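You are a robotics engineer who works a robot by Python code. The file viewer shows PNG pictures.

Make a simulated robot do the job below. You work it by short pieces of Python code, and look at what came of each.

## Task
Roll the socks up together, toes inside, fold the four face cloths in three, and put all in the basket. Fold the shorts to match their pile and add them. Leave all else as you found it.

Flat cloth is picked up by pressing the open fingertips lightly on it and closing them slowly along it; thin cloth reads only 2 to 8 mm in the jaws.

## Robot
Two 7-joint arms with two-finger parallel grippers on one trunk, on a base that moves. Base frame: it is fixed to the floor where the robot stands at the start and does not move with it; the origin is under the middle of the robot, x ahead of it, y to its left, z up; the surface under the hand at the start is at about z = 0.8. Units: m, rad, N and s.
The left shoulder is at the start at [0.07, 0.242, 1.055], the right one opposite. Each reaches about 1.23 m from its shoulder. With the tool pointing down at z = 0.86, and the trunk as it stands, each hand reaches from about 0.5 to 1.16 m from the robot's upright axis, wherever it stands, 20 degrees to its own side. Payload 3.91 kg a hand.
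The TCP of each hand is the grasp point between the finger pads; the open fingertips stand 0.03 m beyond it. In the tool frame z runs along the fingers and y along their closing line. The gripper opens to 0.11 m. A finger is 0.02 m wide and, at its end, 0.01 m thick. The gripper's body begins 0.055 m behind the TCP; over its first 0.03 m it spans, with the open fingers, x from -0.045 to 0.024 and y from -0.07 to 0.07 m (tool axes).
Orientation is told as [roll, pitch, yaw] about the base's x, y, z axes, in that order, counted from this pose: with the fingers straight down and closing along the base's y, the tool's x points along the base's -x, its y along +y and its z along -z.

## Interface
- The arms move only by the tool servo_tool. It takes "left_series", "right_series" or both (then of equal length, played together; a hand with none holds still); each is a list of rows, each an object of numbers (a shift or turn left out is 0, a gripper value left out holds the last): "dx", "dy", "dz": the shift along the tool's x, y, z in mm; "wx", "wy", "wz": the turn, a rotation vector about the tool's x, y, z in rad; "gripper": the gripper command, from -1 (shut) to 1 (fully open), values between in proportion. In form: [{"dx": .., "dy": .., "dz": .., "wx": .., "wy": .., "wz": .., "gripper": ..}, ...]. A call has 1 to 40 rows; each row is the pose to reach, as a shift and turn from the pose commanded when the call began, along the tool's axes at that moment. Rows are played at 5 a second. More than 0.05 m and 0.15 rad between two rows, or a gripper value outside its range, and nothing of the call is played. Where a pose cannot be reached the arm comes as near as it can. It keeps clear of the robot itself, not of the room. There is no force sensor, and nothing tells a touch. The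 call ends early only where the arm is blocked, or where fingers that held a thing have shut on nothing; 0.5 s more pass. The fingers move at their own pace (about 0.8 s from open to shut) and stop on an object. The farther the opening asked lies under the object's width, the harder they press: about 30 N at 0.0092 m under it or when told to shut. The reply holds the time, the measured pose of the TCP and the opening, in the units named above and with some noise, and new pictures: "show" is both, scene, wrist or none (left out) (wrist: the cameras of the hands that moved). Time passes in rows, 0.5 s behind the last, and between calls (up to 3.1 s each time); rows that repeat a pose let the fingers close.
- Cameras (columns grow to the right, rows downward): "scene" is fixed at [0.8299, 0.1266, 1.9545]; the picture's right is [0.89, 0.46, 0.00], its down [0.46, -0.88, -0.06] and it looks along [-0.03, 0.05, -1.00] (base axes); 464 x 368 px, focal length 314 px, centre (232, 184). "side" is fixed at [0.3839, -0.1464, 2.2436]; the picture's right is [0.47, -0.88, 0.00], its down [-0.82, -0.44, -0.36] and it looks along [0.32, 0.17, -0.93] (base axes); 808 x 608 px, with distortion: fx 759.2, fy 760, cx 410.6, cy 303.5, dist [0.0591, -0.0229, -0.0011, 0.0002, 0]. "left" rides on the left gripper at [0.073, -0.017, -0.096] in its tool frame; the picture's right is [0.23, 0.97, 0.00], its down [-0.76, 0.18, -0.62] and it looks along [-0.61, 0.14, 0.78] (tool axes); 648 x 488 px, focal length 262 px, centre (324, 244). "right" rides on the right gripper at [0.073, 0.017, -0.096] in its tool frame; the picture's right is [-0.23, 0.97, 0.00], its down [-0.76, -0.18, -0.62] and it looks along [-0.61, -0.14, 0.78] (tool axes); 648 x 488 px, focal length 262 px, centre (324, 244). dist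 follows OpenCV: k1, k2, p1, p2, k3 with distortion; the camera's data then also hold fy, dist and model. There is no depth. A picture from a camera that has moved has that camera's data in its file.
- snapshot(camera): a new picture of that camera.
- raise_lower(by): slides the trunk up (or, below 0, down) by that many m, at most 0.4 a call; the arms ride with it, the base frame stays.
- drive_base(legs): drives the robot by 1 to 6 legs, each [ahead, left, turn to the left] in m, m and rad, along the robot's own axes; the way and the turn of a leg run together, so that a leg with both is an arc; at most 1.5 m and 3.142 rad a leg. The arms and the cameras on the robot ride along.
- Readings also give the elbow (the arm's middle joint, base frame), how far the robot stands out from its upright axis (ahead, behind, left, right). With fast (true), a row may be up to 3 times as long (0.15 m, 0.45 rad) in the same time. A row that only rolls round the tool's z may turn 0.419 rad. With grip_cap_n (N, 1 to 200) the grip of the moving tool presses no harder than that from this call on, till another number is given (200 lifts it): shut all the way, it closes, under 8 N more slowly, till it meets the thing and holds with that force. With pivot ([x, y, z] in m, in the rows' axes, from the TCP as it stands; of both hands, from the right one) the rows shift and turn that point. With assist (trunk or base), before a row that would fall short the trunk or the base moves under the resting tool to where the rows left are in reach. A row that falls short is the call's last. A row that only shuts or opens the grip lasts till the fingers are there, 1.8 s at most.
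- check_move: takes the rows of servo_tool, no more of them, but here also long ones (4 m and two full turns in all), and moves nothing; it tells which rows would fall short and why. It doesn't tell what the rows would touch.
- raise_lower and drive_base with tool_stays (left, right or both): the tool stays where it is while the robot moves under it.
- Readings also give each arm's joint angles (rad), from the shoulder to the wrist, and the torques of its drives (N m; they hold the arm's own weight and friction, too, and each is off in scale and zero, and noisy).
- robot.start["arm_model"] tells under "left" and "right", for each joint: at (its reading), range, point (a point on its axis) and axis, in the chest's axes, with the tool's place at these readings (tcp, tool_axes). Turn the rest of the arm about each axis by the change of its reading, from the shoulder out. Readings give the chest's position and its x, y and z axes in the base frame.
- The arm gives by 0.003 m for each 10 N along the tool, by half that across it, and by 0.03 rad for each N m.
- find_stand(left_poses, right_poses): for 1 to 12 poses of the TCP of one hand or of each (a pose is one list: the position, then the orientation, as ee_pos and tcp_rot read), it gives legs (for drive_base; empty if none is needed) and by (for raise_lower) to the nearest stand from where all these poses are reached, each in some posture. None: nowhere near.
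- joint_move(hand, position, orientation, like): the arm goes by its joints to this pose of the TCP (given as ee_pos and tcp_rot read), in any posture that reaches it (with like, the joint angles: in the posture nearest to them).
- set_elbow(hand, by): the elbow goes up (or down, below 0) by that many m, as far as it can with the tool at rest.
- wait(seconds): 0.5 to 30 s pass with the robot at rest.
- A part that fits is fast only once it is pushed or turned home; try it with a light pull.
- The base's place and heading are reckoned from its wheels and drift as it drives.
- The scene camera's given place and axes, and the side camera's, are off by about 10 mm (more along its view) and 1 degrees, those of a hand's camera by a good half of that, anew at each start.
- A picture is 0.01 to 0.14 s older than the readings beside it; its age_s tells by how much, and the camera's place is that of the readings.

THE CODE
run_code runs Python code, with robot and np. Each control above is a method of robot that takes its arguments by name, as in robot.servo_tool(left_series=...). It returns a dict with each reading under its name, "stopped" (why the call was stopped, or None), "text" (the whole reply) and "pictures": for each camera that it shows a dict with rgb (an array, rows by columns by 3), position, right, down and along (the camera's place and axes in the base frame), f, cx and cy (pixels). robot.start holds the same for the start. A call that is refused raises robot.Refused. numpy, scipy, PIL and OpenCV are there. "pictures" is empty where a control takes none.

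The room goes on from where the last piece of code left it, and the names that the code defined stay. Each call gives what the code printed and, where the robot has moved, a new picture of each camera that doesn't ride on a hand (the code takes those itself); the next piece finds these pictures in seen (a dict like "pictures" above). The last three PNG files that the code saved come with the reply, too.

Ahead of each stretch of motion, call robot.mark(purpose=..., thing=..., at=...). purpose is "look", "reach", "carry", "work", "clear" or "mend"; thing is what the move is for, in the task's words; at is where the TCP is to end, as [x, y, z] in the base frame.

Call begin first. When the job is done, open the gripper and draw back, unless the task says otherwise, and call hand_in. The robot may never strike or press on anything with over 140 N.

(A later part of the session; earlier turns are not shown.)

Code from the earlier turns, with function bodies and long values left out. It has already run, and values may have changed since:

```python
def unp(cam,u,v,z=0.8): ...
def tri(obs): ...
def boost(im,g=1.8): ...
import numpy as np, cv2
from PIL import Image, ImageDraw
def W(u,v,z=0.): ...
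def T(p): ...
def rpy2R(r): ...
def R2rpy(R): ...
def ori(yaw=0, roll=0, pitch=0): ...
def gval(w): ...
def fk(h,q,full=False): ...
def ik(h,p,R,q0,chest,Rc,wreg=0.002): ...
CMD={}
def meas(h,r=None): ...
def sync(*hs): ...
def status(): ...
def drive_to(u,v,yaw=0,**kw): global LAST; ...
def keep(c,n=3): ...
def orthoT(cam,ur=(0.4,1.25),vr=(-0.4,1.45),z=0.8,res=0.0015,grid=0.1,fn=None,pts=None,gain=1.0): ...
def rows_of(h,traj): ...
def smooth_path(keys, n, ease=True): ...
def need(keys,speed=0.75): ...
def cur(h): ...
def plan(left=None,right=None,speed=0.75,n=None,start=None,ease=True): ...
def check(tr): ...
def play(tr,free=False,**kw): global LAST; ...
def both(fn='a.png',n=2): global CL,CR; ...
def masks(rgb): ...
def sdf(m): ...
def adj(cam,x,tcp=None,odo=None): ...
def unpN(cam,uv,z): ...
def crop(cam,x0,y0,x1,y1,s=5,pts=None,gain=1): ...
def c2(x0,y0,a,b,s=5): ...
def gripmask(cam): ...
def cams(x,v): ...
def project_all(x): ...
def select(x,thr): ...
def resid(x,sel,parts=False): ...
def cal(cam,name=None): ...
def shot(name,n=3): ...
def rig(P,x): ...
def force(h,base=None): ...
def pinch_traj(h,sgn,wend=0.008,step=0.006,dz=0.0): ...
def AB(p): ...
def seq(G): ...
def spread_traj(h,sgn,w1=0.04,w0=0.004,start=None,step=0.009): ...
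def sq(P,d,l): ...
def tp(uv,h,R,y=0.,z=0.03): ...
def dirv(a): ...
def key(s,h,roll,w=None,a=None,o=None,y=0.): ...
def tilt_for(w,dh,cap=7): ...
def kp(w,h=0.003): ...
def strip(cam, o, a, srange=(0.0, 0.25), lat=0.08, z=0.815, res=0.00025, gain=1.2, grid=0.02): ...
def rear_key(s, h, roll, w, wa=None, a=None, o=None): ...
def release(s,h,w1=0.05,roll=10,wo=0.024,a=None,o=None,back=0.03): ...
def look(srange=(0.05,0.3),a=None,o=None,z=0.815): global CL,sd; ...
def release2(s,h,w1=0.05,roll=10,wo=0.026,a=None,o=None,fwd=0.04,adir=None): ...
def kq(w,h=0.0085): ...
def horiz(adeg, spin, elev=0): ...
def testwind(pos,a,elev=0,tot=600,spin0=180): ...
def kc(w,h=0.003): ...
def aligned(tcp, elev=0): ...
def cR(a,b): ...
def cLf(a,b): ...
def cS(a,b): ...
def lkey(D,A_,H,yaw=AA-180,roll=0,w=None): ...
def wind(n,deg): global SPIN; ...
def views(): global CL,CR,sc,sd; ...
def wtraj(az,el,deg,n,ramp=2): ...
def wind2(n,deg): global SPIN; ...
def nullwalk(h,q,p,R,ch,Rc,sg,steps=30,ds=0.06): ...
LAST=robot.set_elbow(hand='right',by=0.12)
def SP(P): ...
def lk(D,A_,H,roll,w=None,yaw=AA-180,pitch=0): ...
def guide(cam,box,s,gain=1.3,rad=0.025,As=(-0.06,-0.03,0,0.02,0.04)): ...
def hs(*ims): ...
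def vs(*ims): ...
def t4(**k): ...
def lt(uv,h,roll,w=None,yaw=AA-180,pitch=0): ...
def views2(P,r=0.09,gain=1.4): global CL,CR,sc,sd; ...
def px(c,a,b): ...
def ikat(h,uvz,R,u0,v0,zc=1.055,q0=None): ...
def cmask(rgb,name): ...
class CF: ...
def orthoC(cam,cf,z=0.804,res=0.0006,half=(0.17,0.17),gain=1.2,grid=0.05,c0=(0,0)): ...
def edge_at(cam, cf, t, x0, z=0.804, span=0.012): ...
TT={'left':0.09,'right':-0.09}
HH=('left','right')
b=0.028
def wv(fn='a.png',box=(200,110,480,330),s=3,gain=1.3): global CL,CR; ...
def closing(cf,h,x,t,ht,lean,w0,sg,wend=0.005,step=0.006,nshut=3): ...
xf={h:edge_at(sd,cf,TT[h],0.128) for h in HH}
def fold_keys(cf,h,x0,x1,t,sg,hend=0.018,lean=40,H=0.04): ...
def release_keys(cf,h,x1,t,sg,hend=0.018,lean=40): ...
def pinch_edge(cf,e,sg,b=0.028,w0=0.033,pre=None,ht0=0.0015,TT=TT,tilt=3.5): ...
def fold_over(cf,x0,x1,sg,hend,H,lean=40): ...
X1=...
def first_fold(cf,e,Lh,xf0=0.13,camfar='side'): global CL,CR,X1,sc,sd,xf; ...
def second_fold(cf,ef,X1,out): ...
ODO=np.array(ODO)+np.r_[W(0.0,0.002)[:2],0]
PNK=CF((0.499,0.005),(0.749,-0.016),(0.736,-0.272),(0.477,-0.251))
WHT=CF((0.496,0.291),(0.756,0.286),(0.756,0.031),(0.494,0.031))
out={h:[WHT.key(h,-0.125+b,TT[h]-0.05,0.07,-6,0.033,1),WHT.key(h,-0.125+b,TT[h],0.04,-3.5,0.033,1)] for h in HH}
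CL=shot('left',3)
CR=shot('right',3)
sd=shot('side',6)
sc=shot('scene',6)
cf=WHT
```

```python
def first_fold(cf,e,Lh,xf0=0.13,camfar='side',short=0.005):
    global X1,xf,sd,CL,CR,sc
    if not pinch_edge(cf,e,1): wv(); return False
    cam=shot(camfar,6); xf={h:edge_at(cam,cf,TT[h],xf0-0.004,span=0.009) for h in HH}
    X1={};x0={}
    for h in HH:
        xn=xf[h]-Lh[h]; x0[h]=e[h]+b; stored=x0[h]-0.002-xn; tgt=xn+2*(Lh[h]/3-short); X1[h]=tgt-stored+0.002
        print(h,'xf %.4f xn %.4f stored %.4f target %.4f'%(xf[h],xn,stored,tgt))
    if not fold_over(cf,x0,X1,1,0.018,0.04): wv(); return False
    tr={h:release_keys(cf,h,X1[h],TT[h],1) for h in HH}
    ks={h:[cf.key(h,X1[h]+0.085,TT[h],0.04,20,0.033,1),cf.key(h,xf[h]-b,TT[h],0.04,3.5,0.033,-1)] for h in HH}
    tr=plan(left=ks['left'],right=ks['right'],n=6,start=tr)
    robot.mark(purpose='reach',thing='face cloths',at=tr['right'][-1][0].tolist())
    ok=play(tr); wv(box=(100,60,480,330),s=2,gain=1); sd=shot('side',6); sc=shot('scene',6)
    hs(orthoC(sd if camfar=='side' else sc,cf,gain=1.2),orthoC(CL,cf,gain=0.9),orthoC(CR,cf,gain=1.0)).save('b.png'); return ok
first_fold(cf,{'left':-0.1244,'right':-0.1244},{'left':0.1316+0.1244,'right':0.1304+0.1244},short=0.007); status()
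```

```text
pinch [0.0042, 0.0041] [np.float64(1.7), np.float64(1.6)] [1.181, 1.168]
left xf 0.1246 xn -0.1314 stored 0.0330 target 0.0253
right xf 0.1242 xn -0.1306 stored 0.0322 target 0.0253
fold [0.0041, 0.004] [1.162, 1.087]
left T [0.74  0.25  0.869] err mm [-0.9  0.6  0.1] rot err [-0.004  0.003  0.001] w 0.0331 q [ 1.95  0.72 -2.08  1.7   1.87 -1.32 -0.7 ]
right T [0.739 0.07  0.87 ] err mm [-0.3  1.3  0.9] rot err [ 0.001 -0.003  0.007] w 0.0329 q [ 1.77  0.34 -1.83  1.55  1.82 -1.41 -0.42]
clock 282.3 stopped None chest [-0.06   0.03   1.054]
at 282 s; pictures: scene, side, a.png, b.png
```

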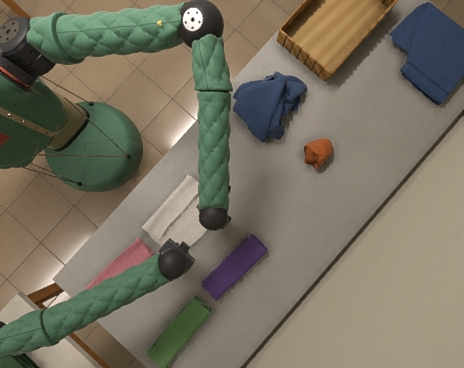

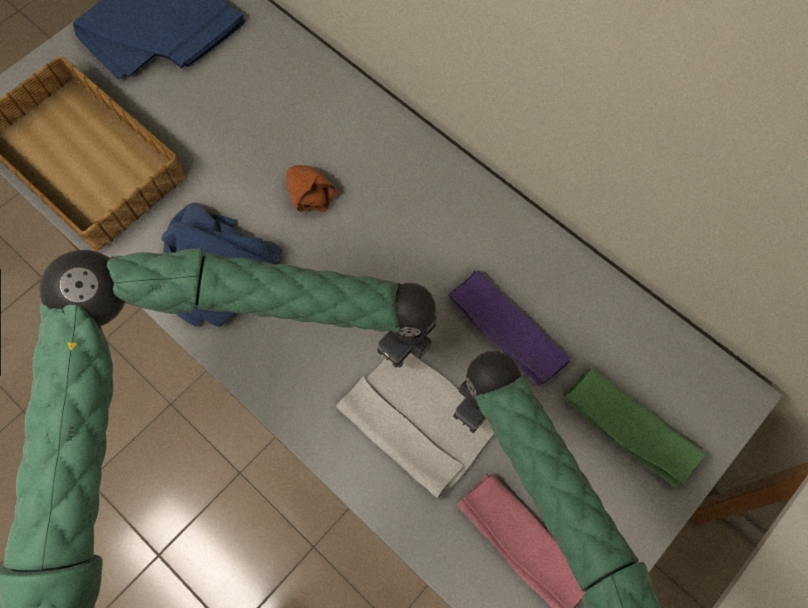

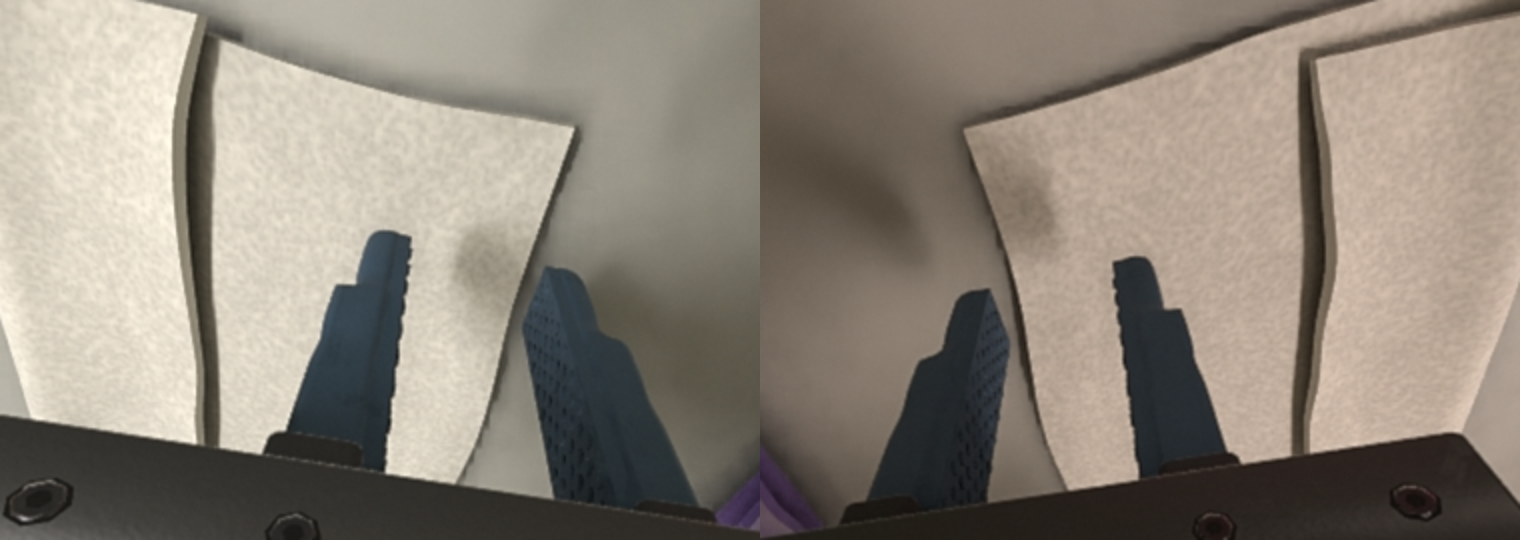

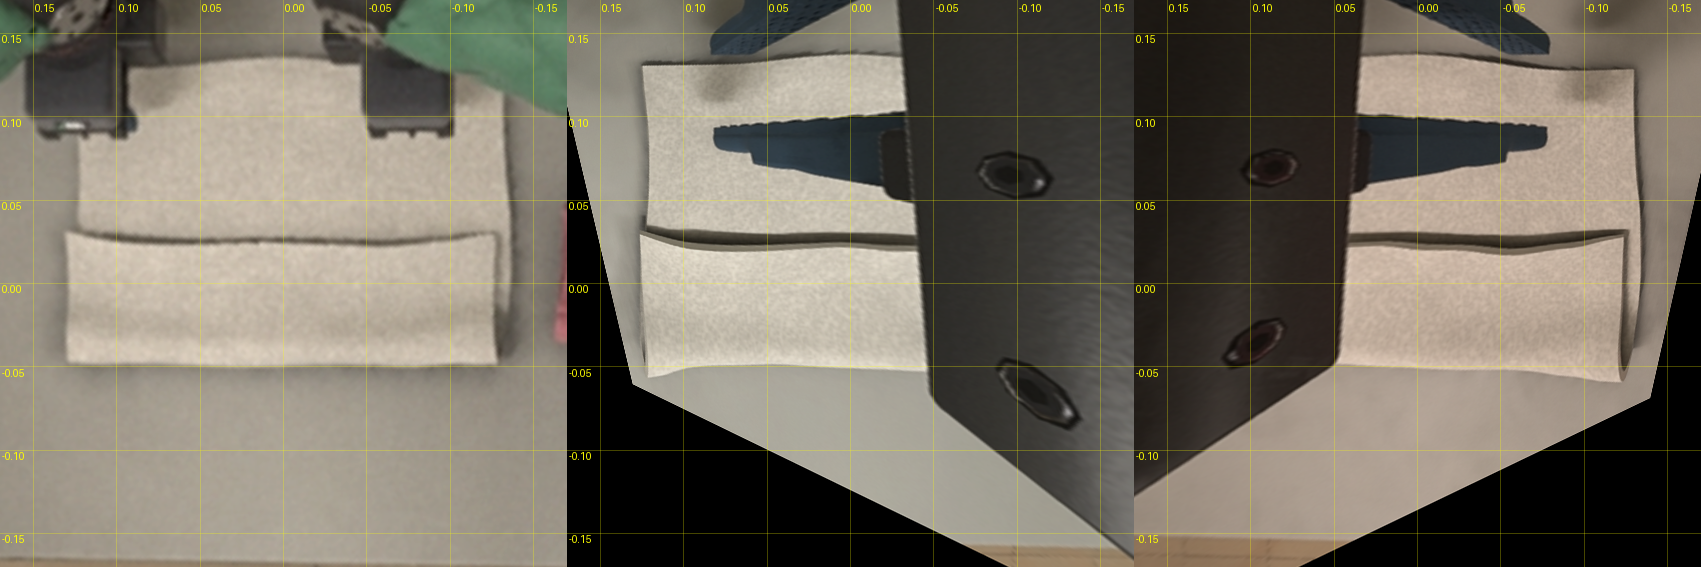

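```python
second_fold(cf,{'left':0.1305,'right':0.1285},{'left':-0.016,'right':-0.017},{h:[] for h in HH}); status()
wv(box=(200,30,600,330),s=2,gain=1); sd=shot('side',6); sc=shot('scene',6)
hs(orthoC(sd,cf,z=0.815,gain=1.2),orthoC(sc,cf,z=0.815,gain=1.1)).save('b.png')
hs(crop(sd,0,40,200,260,5,gain=1.4),crop(sc,265,0,405,90,6,gain=1.3)).save('c.png')
```

```text
pinch [0.0043, 0.0042] [np.float64(2.0), np.float64(1.9)] [1.182, 1.136]
fold [0.0042, 0.0041] [1.1751, 1.206]
left T [0.536 0.25  0.903] err mm [-0.7 -0.1 -0.1] rot err [-0.003 -0.003 -0.001] w 0.0333 q [ 2.15  0.98 -2.14  2.35  1.41 -1.22 -0.2 ]
right T [0.534 0.071 0.904] err mm [-0.4  1.2  0.3] rot err [-0.002  0.001 -0.   ] w 0.0331 q [ 1.94  0.43 -1.87  2.17  1.45 -1.31  0.18]
clock 289.6 stopped None chest [-0.063  0.031  1.055]
at 290 s; pictures: scene, side, a.png, b.png, c.png
```

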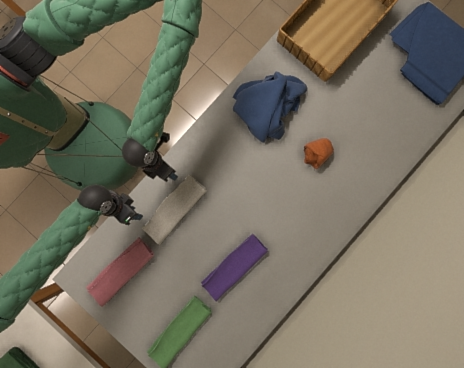

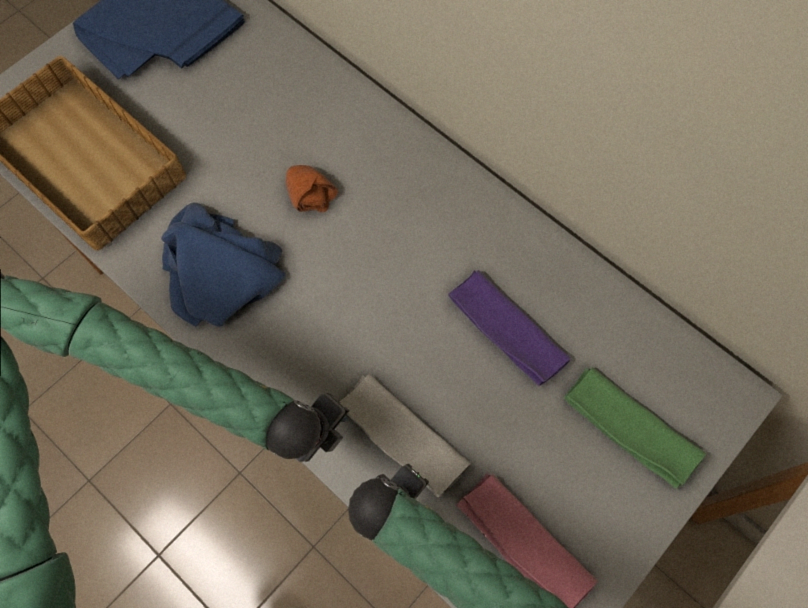

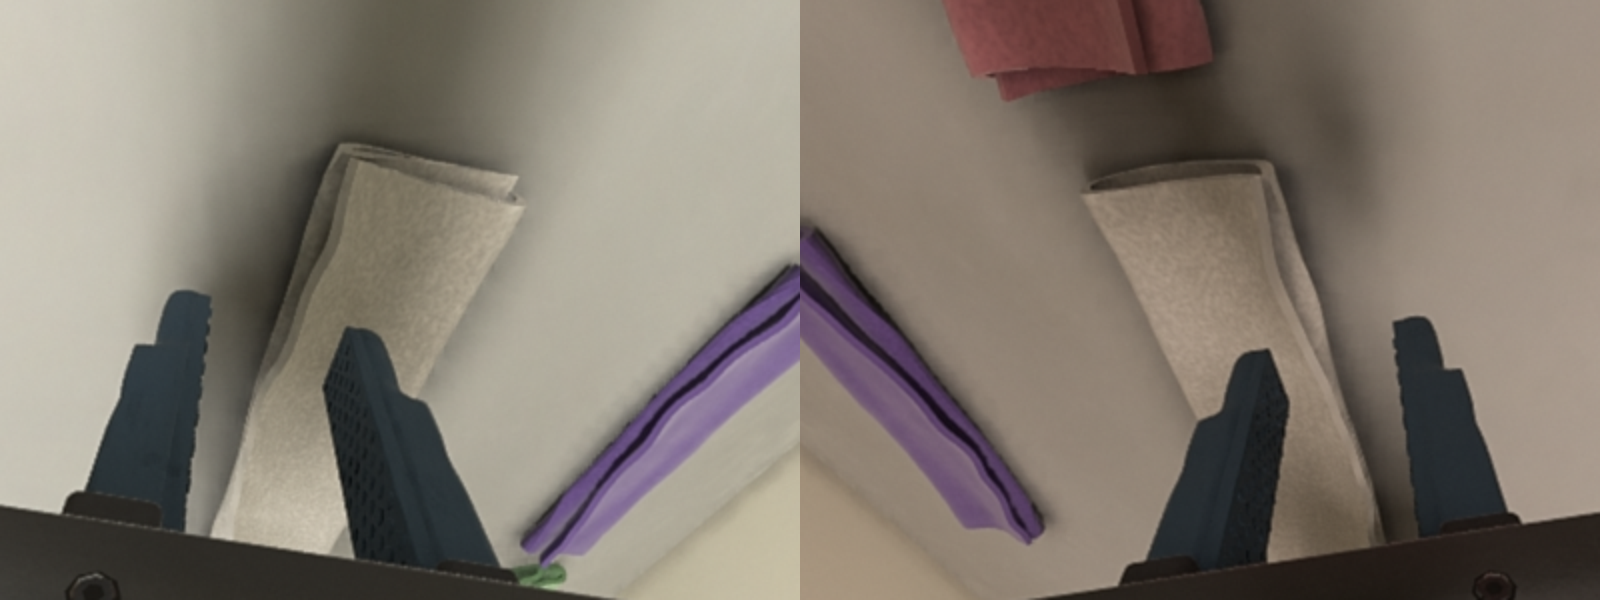

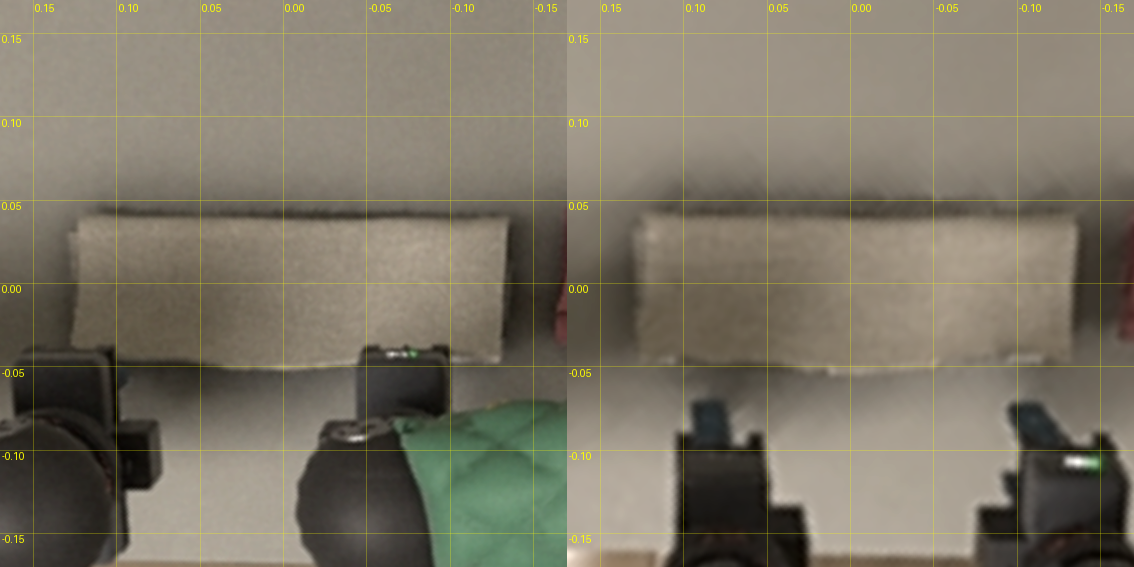

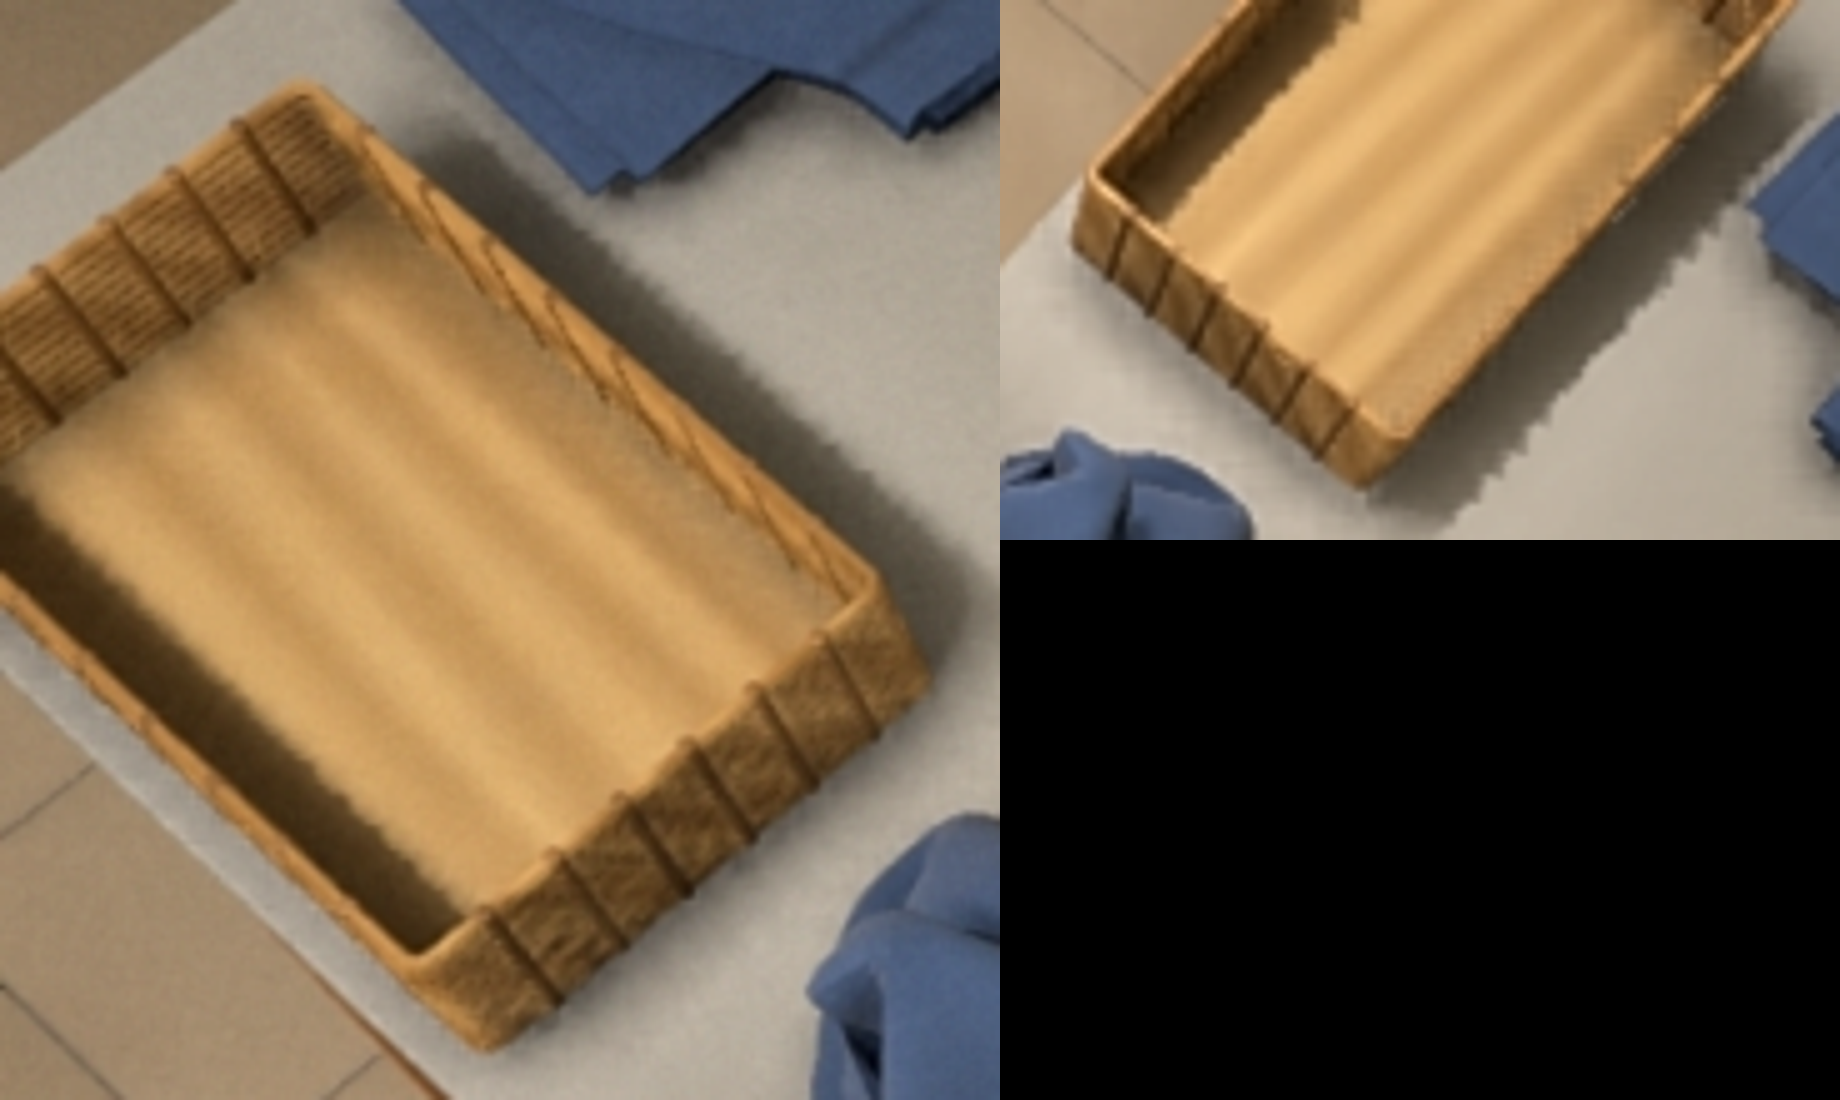

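```python
S_=lambda a,b_:(sd,*c2(0,40,a,b_,5)); C_=lambda a,b_:(sc,*c2(265,0,a-1000,b_,6))
for nm,o in dict(rimNR=[S_(413,960),C_(1093,172)],rimFR=[S_(872,577),C_(1403,433)],baseNR=[S_(487,1050),C_(1073,240)],baseFR=[S_(930,685),C_(1362,488)]).items():
    P,e_=tri(o); print(nm,T(P).round(3),np.round(e_,1))
for nm,p_,z in (('baseNR',(487,1050),0.8),('baseFR',(930,685),0.8),('floorFL',(368,195),0.806),('floorNL',(5,460),0.806)): print(nm,T(unp(*S_(*p_),z)).round(3))
for z in (0.88,0.89,0.9,0.91): print(z,[T(unp(*S_(*p_),z)).round(3)[:2] for p_ in ((413,960),(872,577),(303,87))])
hs(orthoT(sd,(0.42,0.85),(0.8,1.4),z=0.895,res=0.0008,grid=0.05,gain=1.3),orthoT(sd,(0.42,0.85),(0.8,1.4),z=0.805,res=0.0008,grid=0.05,gain=1.3)).save('a.png')
```

```text
rimNR [0.499 0.888 0.877] [0.4 0.2]
rimFR [0.737 0.885 0.877] [0.4 0.2]
baseNR [0.498 0.888 0.797] [0.3 0.2]
baseFR [0.738 0.885 0.791] [0.7 0.4]
baseNR [0.498 0.886 0.8  ]
baseFR [0.737 0.878 0.8  ]
floorFL [0.742 1.244 0.806]
floorNL [0.548 1.251 0.806]
0.88 [array([0.499, 0.885]), array([0.737, 0.882]), array([0.743, 1.241])]
0.89 [array([0.499, 0.878]), array([0.735, 0.875]), array([0.74 , 1.231])]
0.9 [array([0.498, 0.871]), array([0.732, 0.868]), array([0.737, 1.222])]
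0.91 [array([0.497, 0.865]), array([0.73 , 0.861]), array([0.735, 1.212])]
at 290 s; pictures: a.png
```

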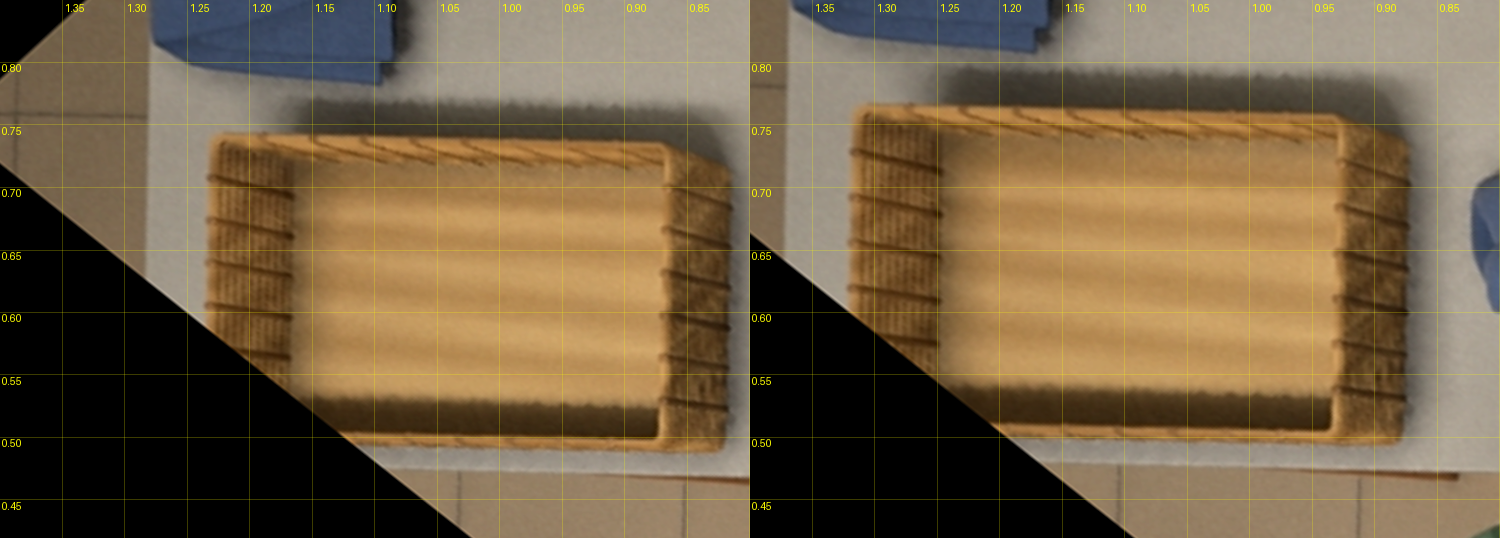

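```python
hs(orthoT(sd,(-1.2,1.5),(-1.0,3.0),z=0.0,res=0.005,grid=0.5,gain=1.3),orthoT(sc,(-1.2,1.5),(-1.0,3.0),z=0.0,res=0.005,grid=0.5,gain=1.2)).save('a.png')
hs(Image.fromarray(CL['rgb']),Image.fromarray(CR['rgb'])).save('b.png')
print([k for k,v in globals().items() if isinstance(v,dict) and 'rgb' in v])
```

```text
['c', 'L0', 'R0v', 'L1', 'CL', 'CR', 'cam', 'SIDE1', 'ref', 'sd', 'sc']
at 290 s; pictures: a.png, b.png
```

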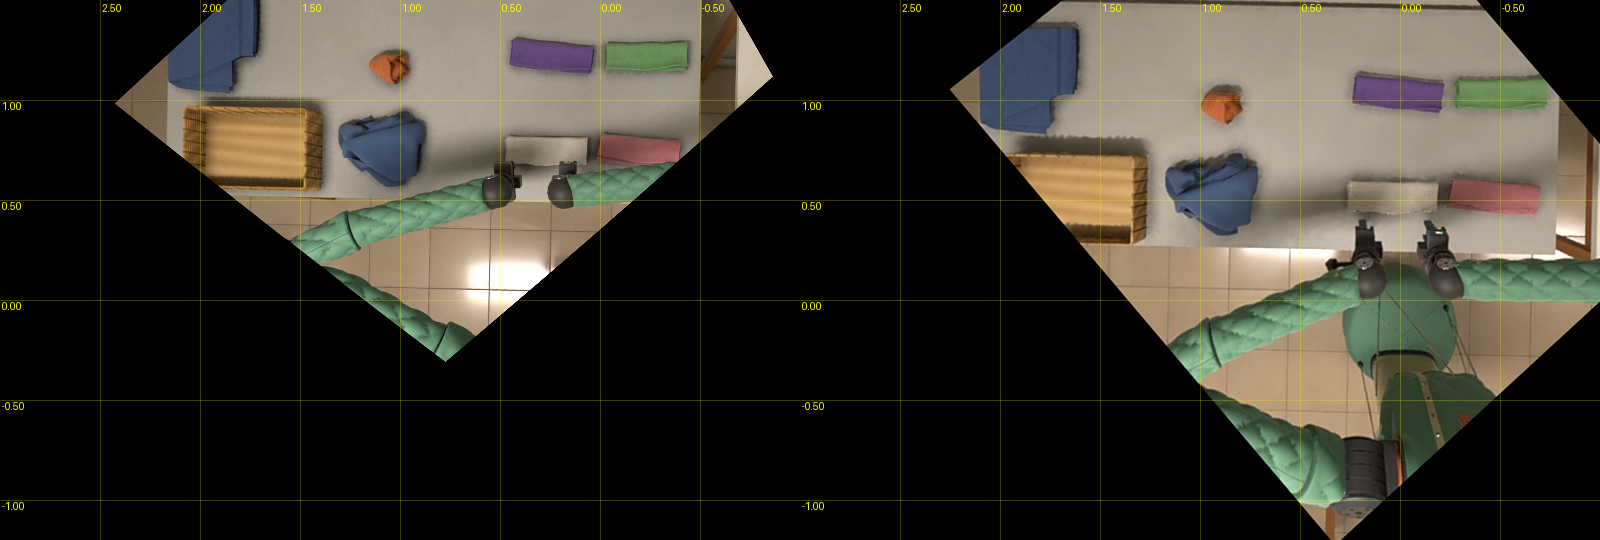

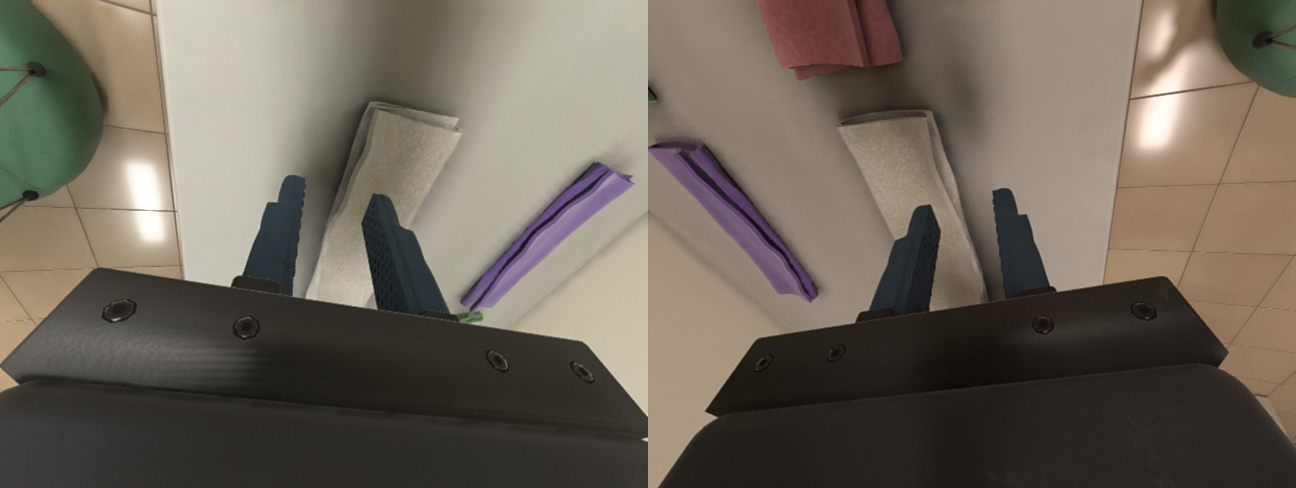

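```python
orthoT(CR,(-1.5,1.0),(-0.5,4.0),z=0.0,res=0.005,grid=0.5,gain=1.3,fn='a.png')
crop(CR,520,260,648,460,5,gain=1.4).save('b.png')
print(T(unp(CR,622,398,0)))
```

```text
[-0.527  1.953  0.   ]
at 290 s; pictures: a.png, b.png
```

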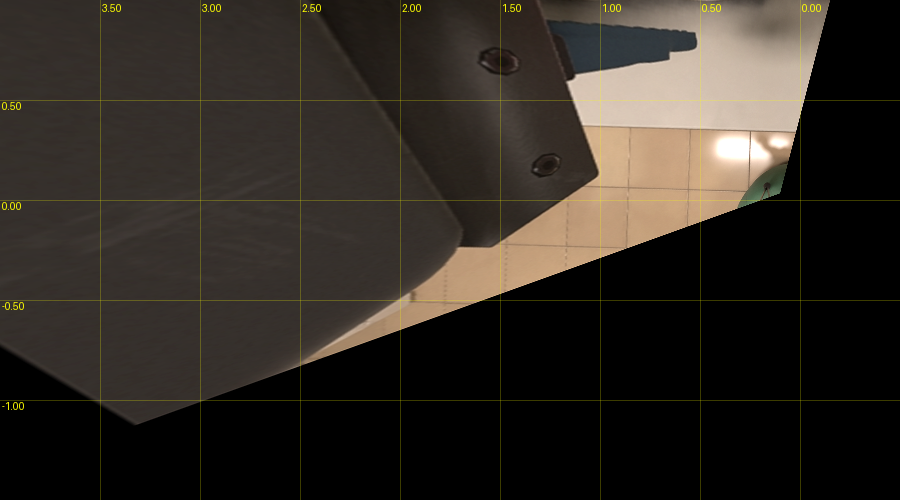

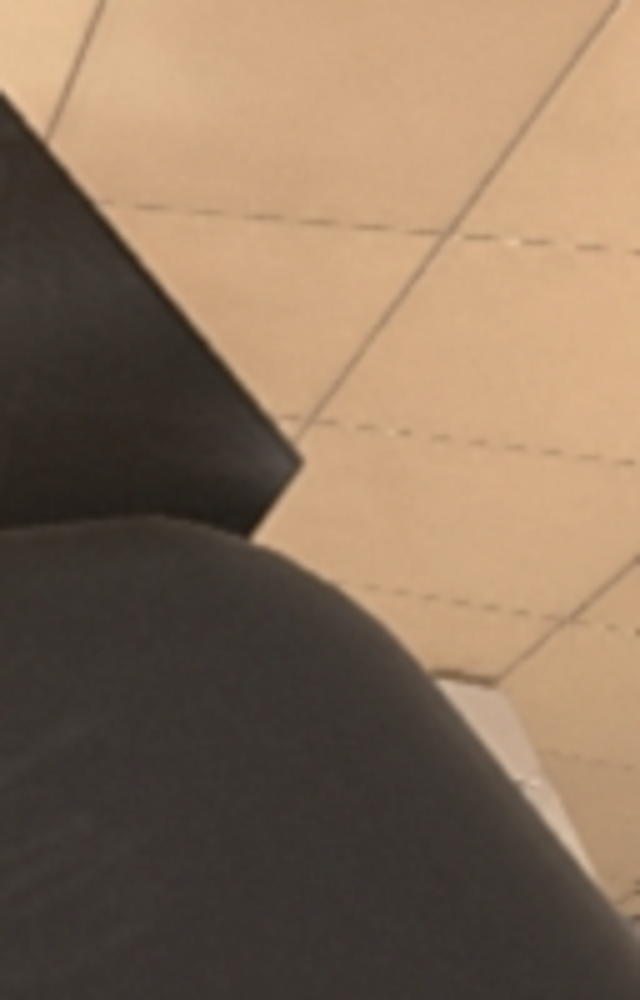

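```python
print([round(edge_at(c,cf,TT[h],-0.048,z=0.809,span=0.012),4) for h,c in (('left',CL),('right',CR))])
hs(orthoC(CL,cf,z=0.809,gain=1,half=(0.08,0.15),res=0.0004,grid=0.025),orthoC(CR,cf,z=0.809,gain=1,half=(0.08,0.15),res=0.0004,grid=0.025)).save('b.png')
```

```text
[np.float64(-0.0456), np.float64(-0.0452)]
at 290 s; pictures: b.png
```

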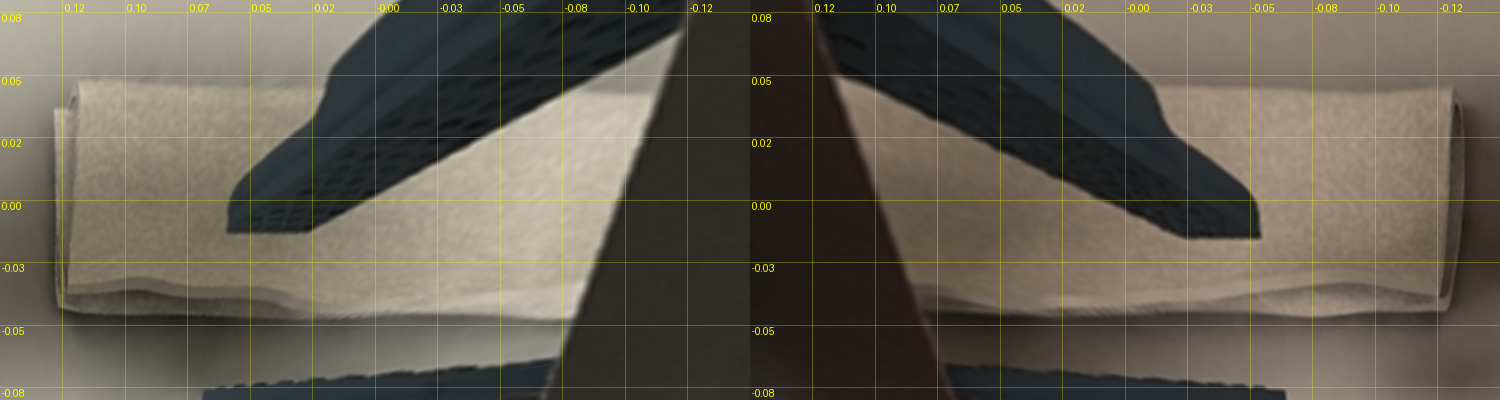

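```python
T2={'left':0.08,'right':-0.08}
def pinch_strip(cf,e,b=0.036,w0=0.042,ht0=0.0075,tilt=8.5,pre=None):
    ks={h:(pre[h] if pre else [])+[cf.key(h,e[h]+b,T2[h],0.04,-tilt,w0,1),cf.key(h,e[h]+b,T2[h],0.011+ht0,-tilt,w0,1)] for h in HH}
    n=max(need([cur(h)]+ks[h],0.7) for h in HH)
    tr=plan(left=ks['left'],right=ks['right'],n=max(n,3))
    for h in HH:
        tr[h]+=[cf.key(h,e[h]+b,T2[h],ht0+dh,-tilt,w0,1) for dh in (0.0035,0,0)]+closing(cf,h,e[h]+b,T2[h],ht0,-tilt,w0,1,wend=0.009)
    robot.mark(purpose='reach',thing='face cloths',at=tr['right'][-1][0].tolist())
    ok=play(tr); ws=[LAST[h+'_gripper_width'] for h in HH]
    print('pinch',ws,[round((meas(h)[0]-CMD[h][0])[2]*1000,1) for h in HH],[LAST[h+'_elbow'][2] for h in HH])
    return ok and min(ws)>0.005
es={'left':-0.0455,'right':-0.0455}
pinch_strip(cf,es); wv(box=(180,70,480,320),gain=1.1)
sd=shot('side',6); sc=shot('scene',6)
hs(orthoC(sd,cf,z=0.815,gain=1.2),orthoC(sc,cf,z=0.815,gain=1.1)).save('b.png')
```

```text
pinch [0.0072, 0.0083] [np.float64(2.3), np.float64(3.0)] [1.198, 1.172]
at 293 s; pictures: scene, side, a.png, b.png
```

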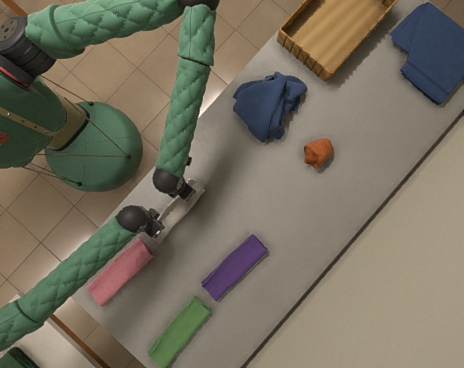

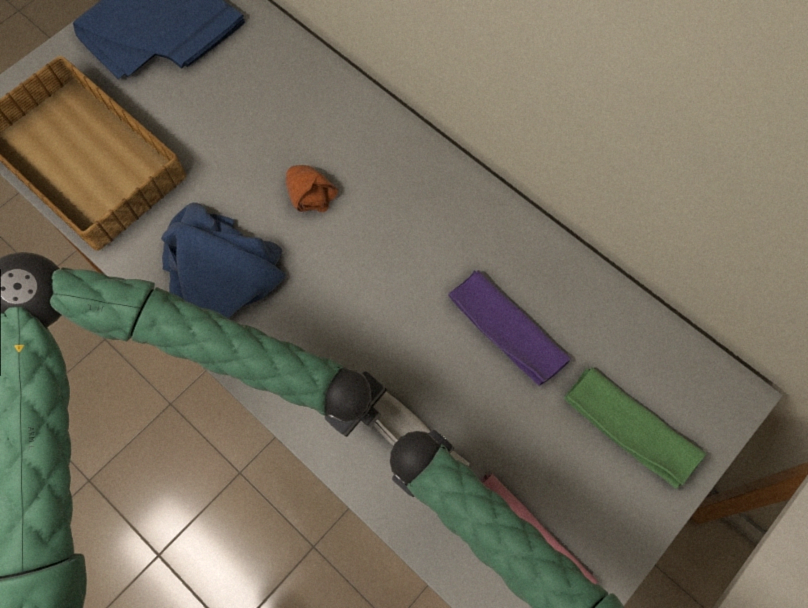

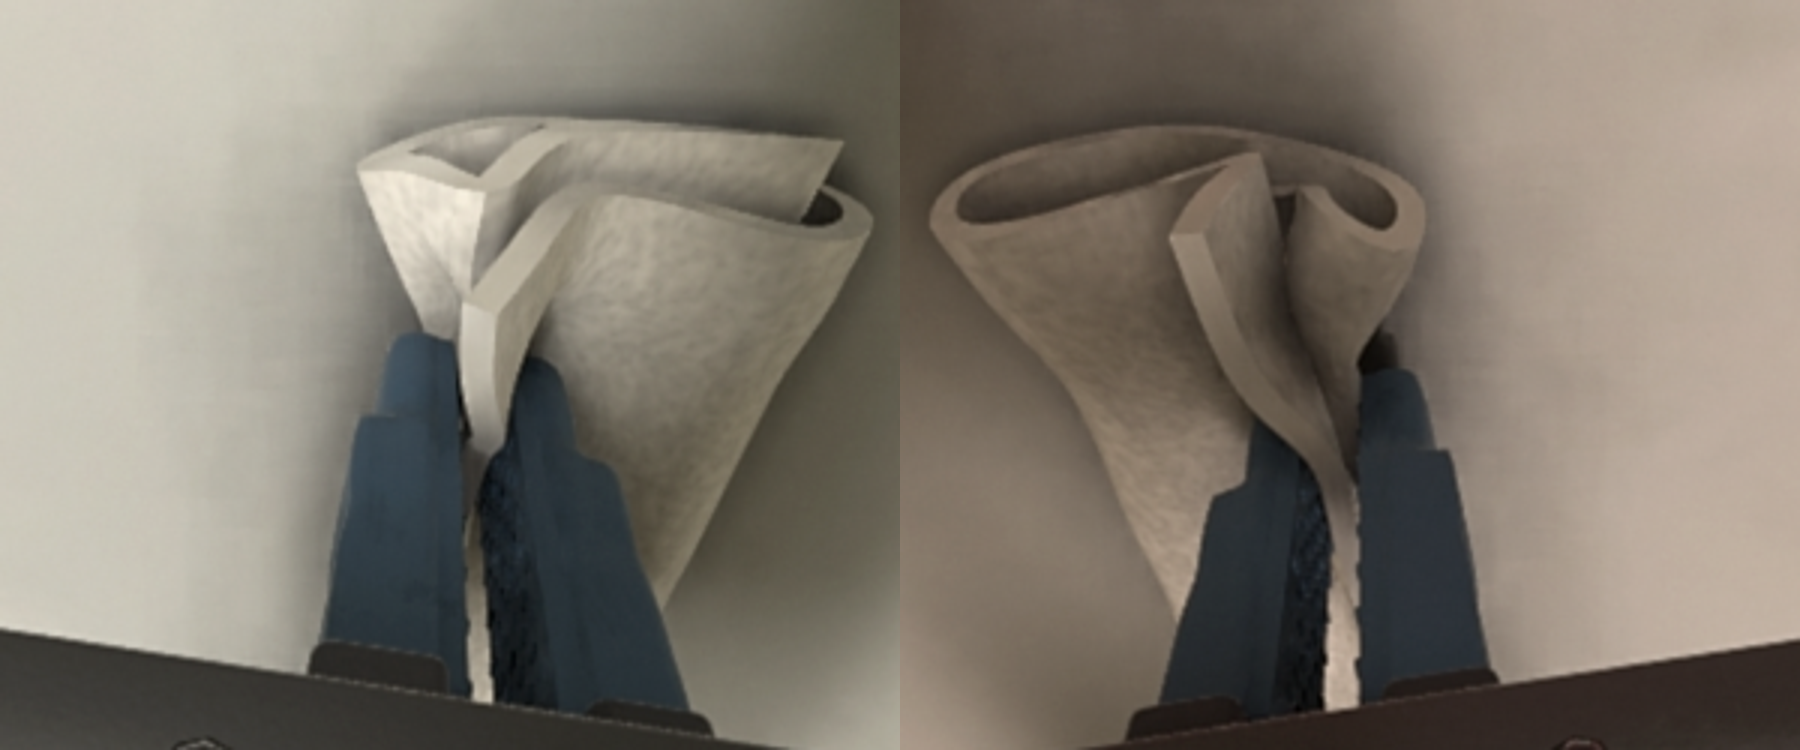

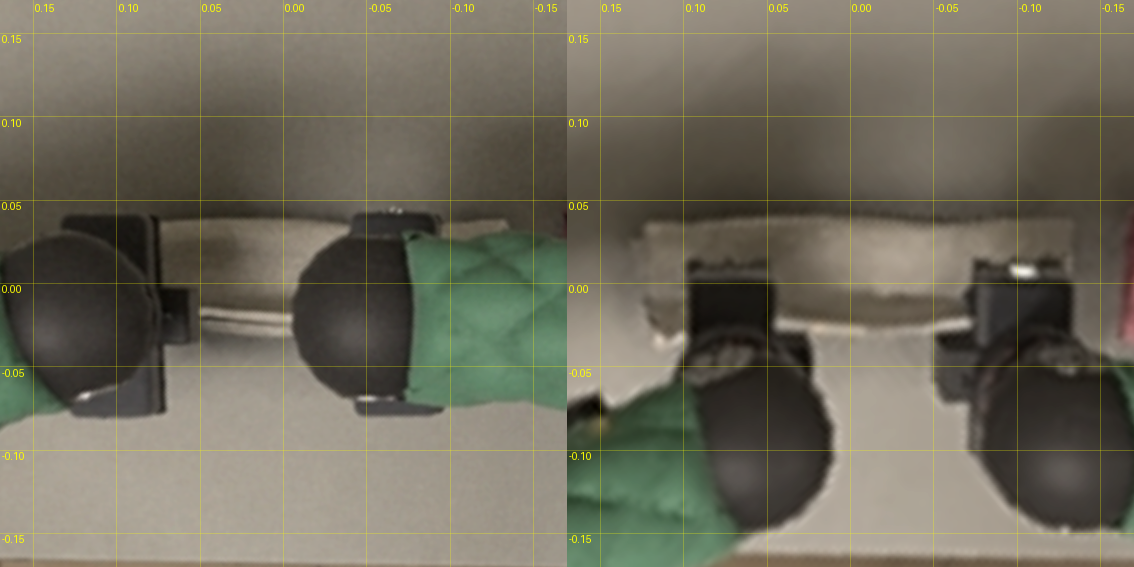

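```python
def sk(cf,h,x,ht,lean,w=0.0,t=None): return cf.key(h,x,T2[h] if t is None else t,ht,lean,w,1,wref=max(w,0.009))
def lift_strip(cf,x0,extra=None):
    ks={h:[sk(cf,h,x0[h]+0.012,0.035,-10),sk(cf,h,x0[h]+0.035,0.09,-12)]+([sk(cf,h,x0[h]+0.05,0.175,-12)] if extra is None else extra[h]) for h in HH}
    tr=plan(left=ks['left'],right=ks['right'],speed=0.55)
    robot.mark(purpose='carry',thing='face cloths',at=tr['right'][-1][0].tolist())
    return play(tr)
lift_strip(cf,{h:es[h]+0.036 for h in HH}); status(); wv(box=(160,50,500,320),s=2,gain=1.1)
sd=shot('side',6); sc=shot('scene',6)
hs(orthoC(sd,cf,z=0.95,gain=1.2),orthoC(sc,cf,z=0.95,gain=1.1)).save('b.png')
```

```text
left T [0.655 0.24  1.004] err mm [-0.8  0.2  0.1] rot err [-0.003  0.004 -0.002] w 0.0065 q [ 2.19  0.84 -2.05  2.01  1.74 -1.3  -0.49]
right T [0.654 0.081 1.004] err mm [-0.6  1.2  0.4] rot err [-0.001  0.006  0.005] w 0.0079 q [ 1.98  0.4  -1.78  1.84  1.71 -1.39 -0.18]
clock 294.5 stopped None chest [-0.062  0.03   1.055]
at 295 s; pictures: scene, side, a.png, b.png
```

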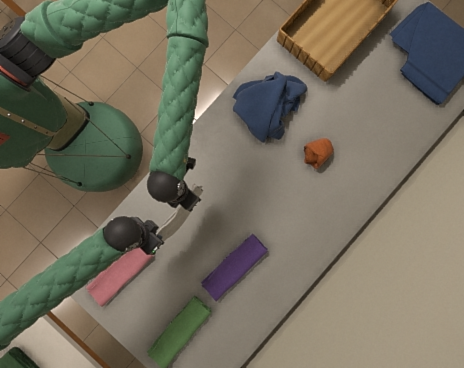

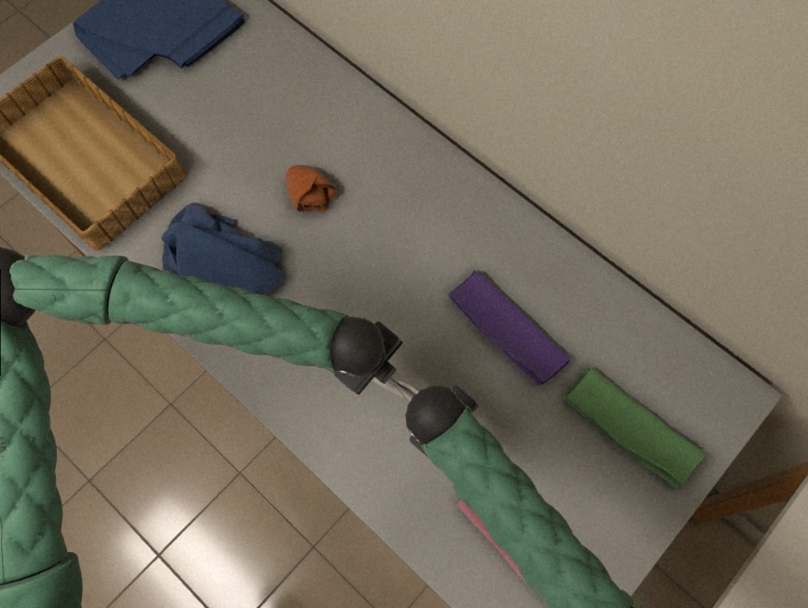

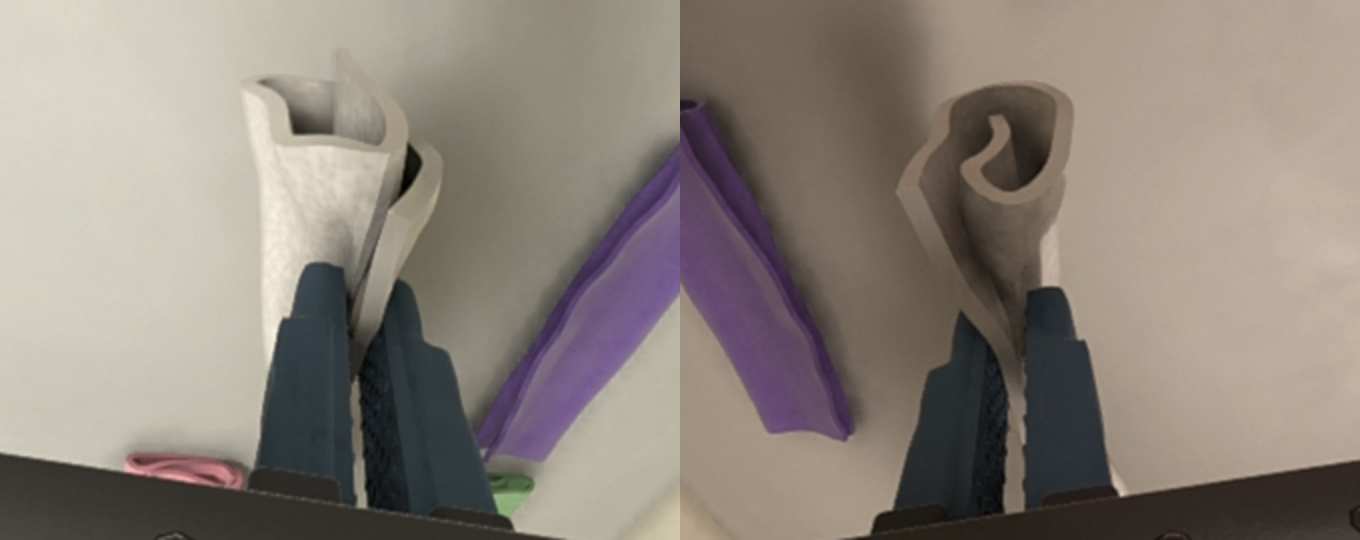

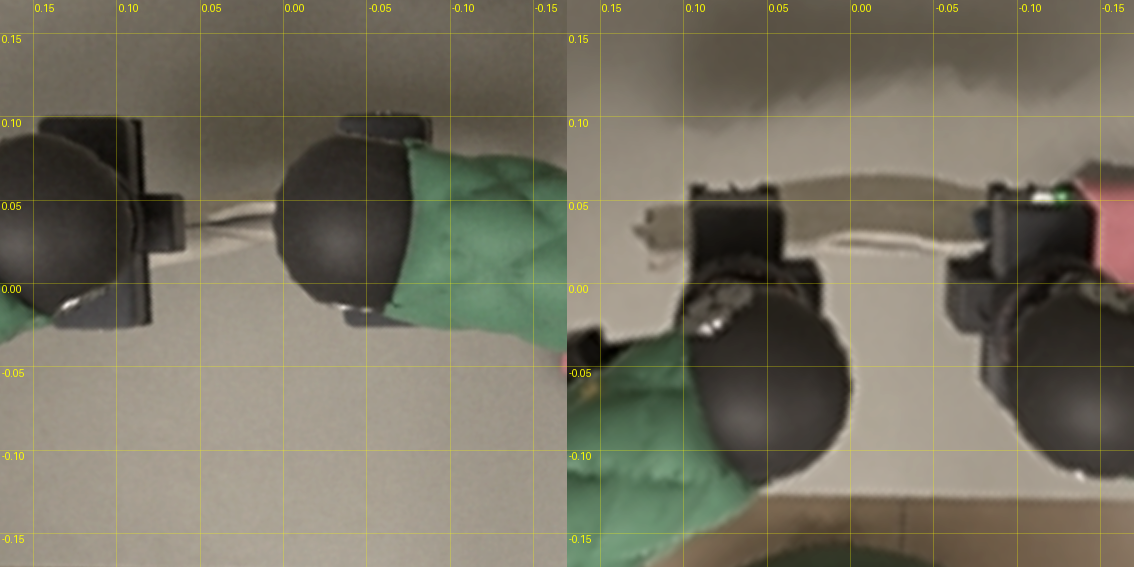

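```python
robot.mark(purpose='carry',thing='face cloths',at=W(0.68,0.95,1.0).tolist())
drive_to(-0.05,0.895); status(); print(LAST['robot x, y, heading'],LAST['left_elbow'])
CL=shot('left',3);CR=shot('right',3);sd=shot('side',6); sc=shot('scene',6)
hs(Image.fromarray(CL['rgb']),Image.fromarray(CR['rgb'])).save('b.png')
hs(*[orthoT(c,(0.44,0.82),(0.82,1.3),z=0.879,res=0.0009,grid=0.05,gain=1.1) for c in (CL,CR,sd)]).save('a.png')
```

```text
left T [0.668 1.111 1.003] err mm [0. 0. 0.] rot err [0. 0. 0.] w 0.0065 q [ 2.19  0.84 -2.05  2.01  1.74 -1.3  -0.49]
right T [0.669 0.952 1.003] err mm [0. 0. 0.] rot err [0. 0. 0.] w 0.0079 q [ 1.98  0.4  -1.78  1.84  1.71 -1.39 -0.18]
clock 300.8 stopped None chest [-0.046  0.892  1.055]
[0.1558, 0.8763, -0.239] [0.687, 1.392, 1.264]
at 301 s; pictures: scene, side, b.png, a.png
```

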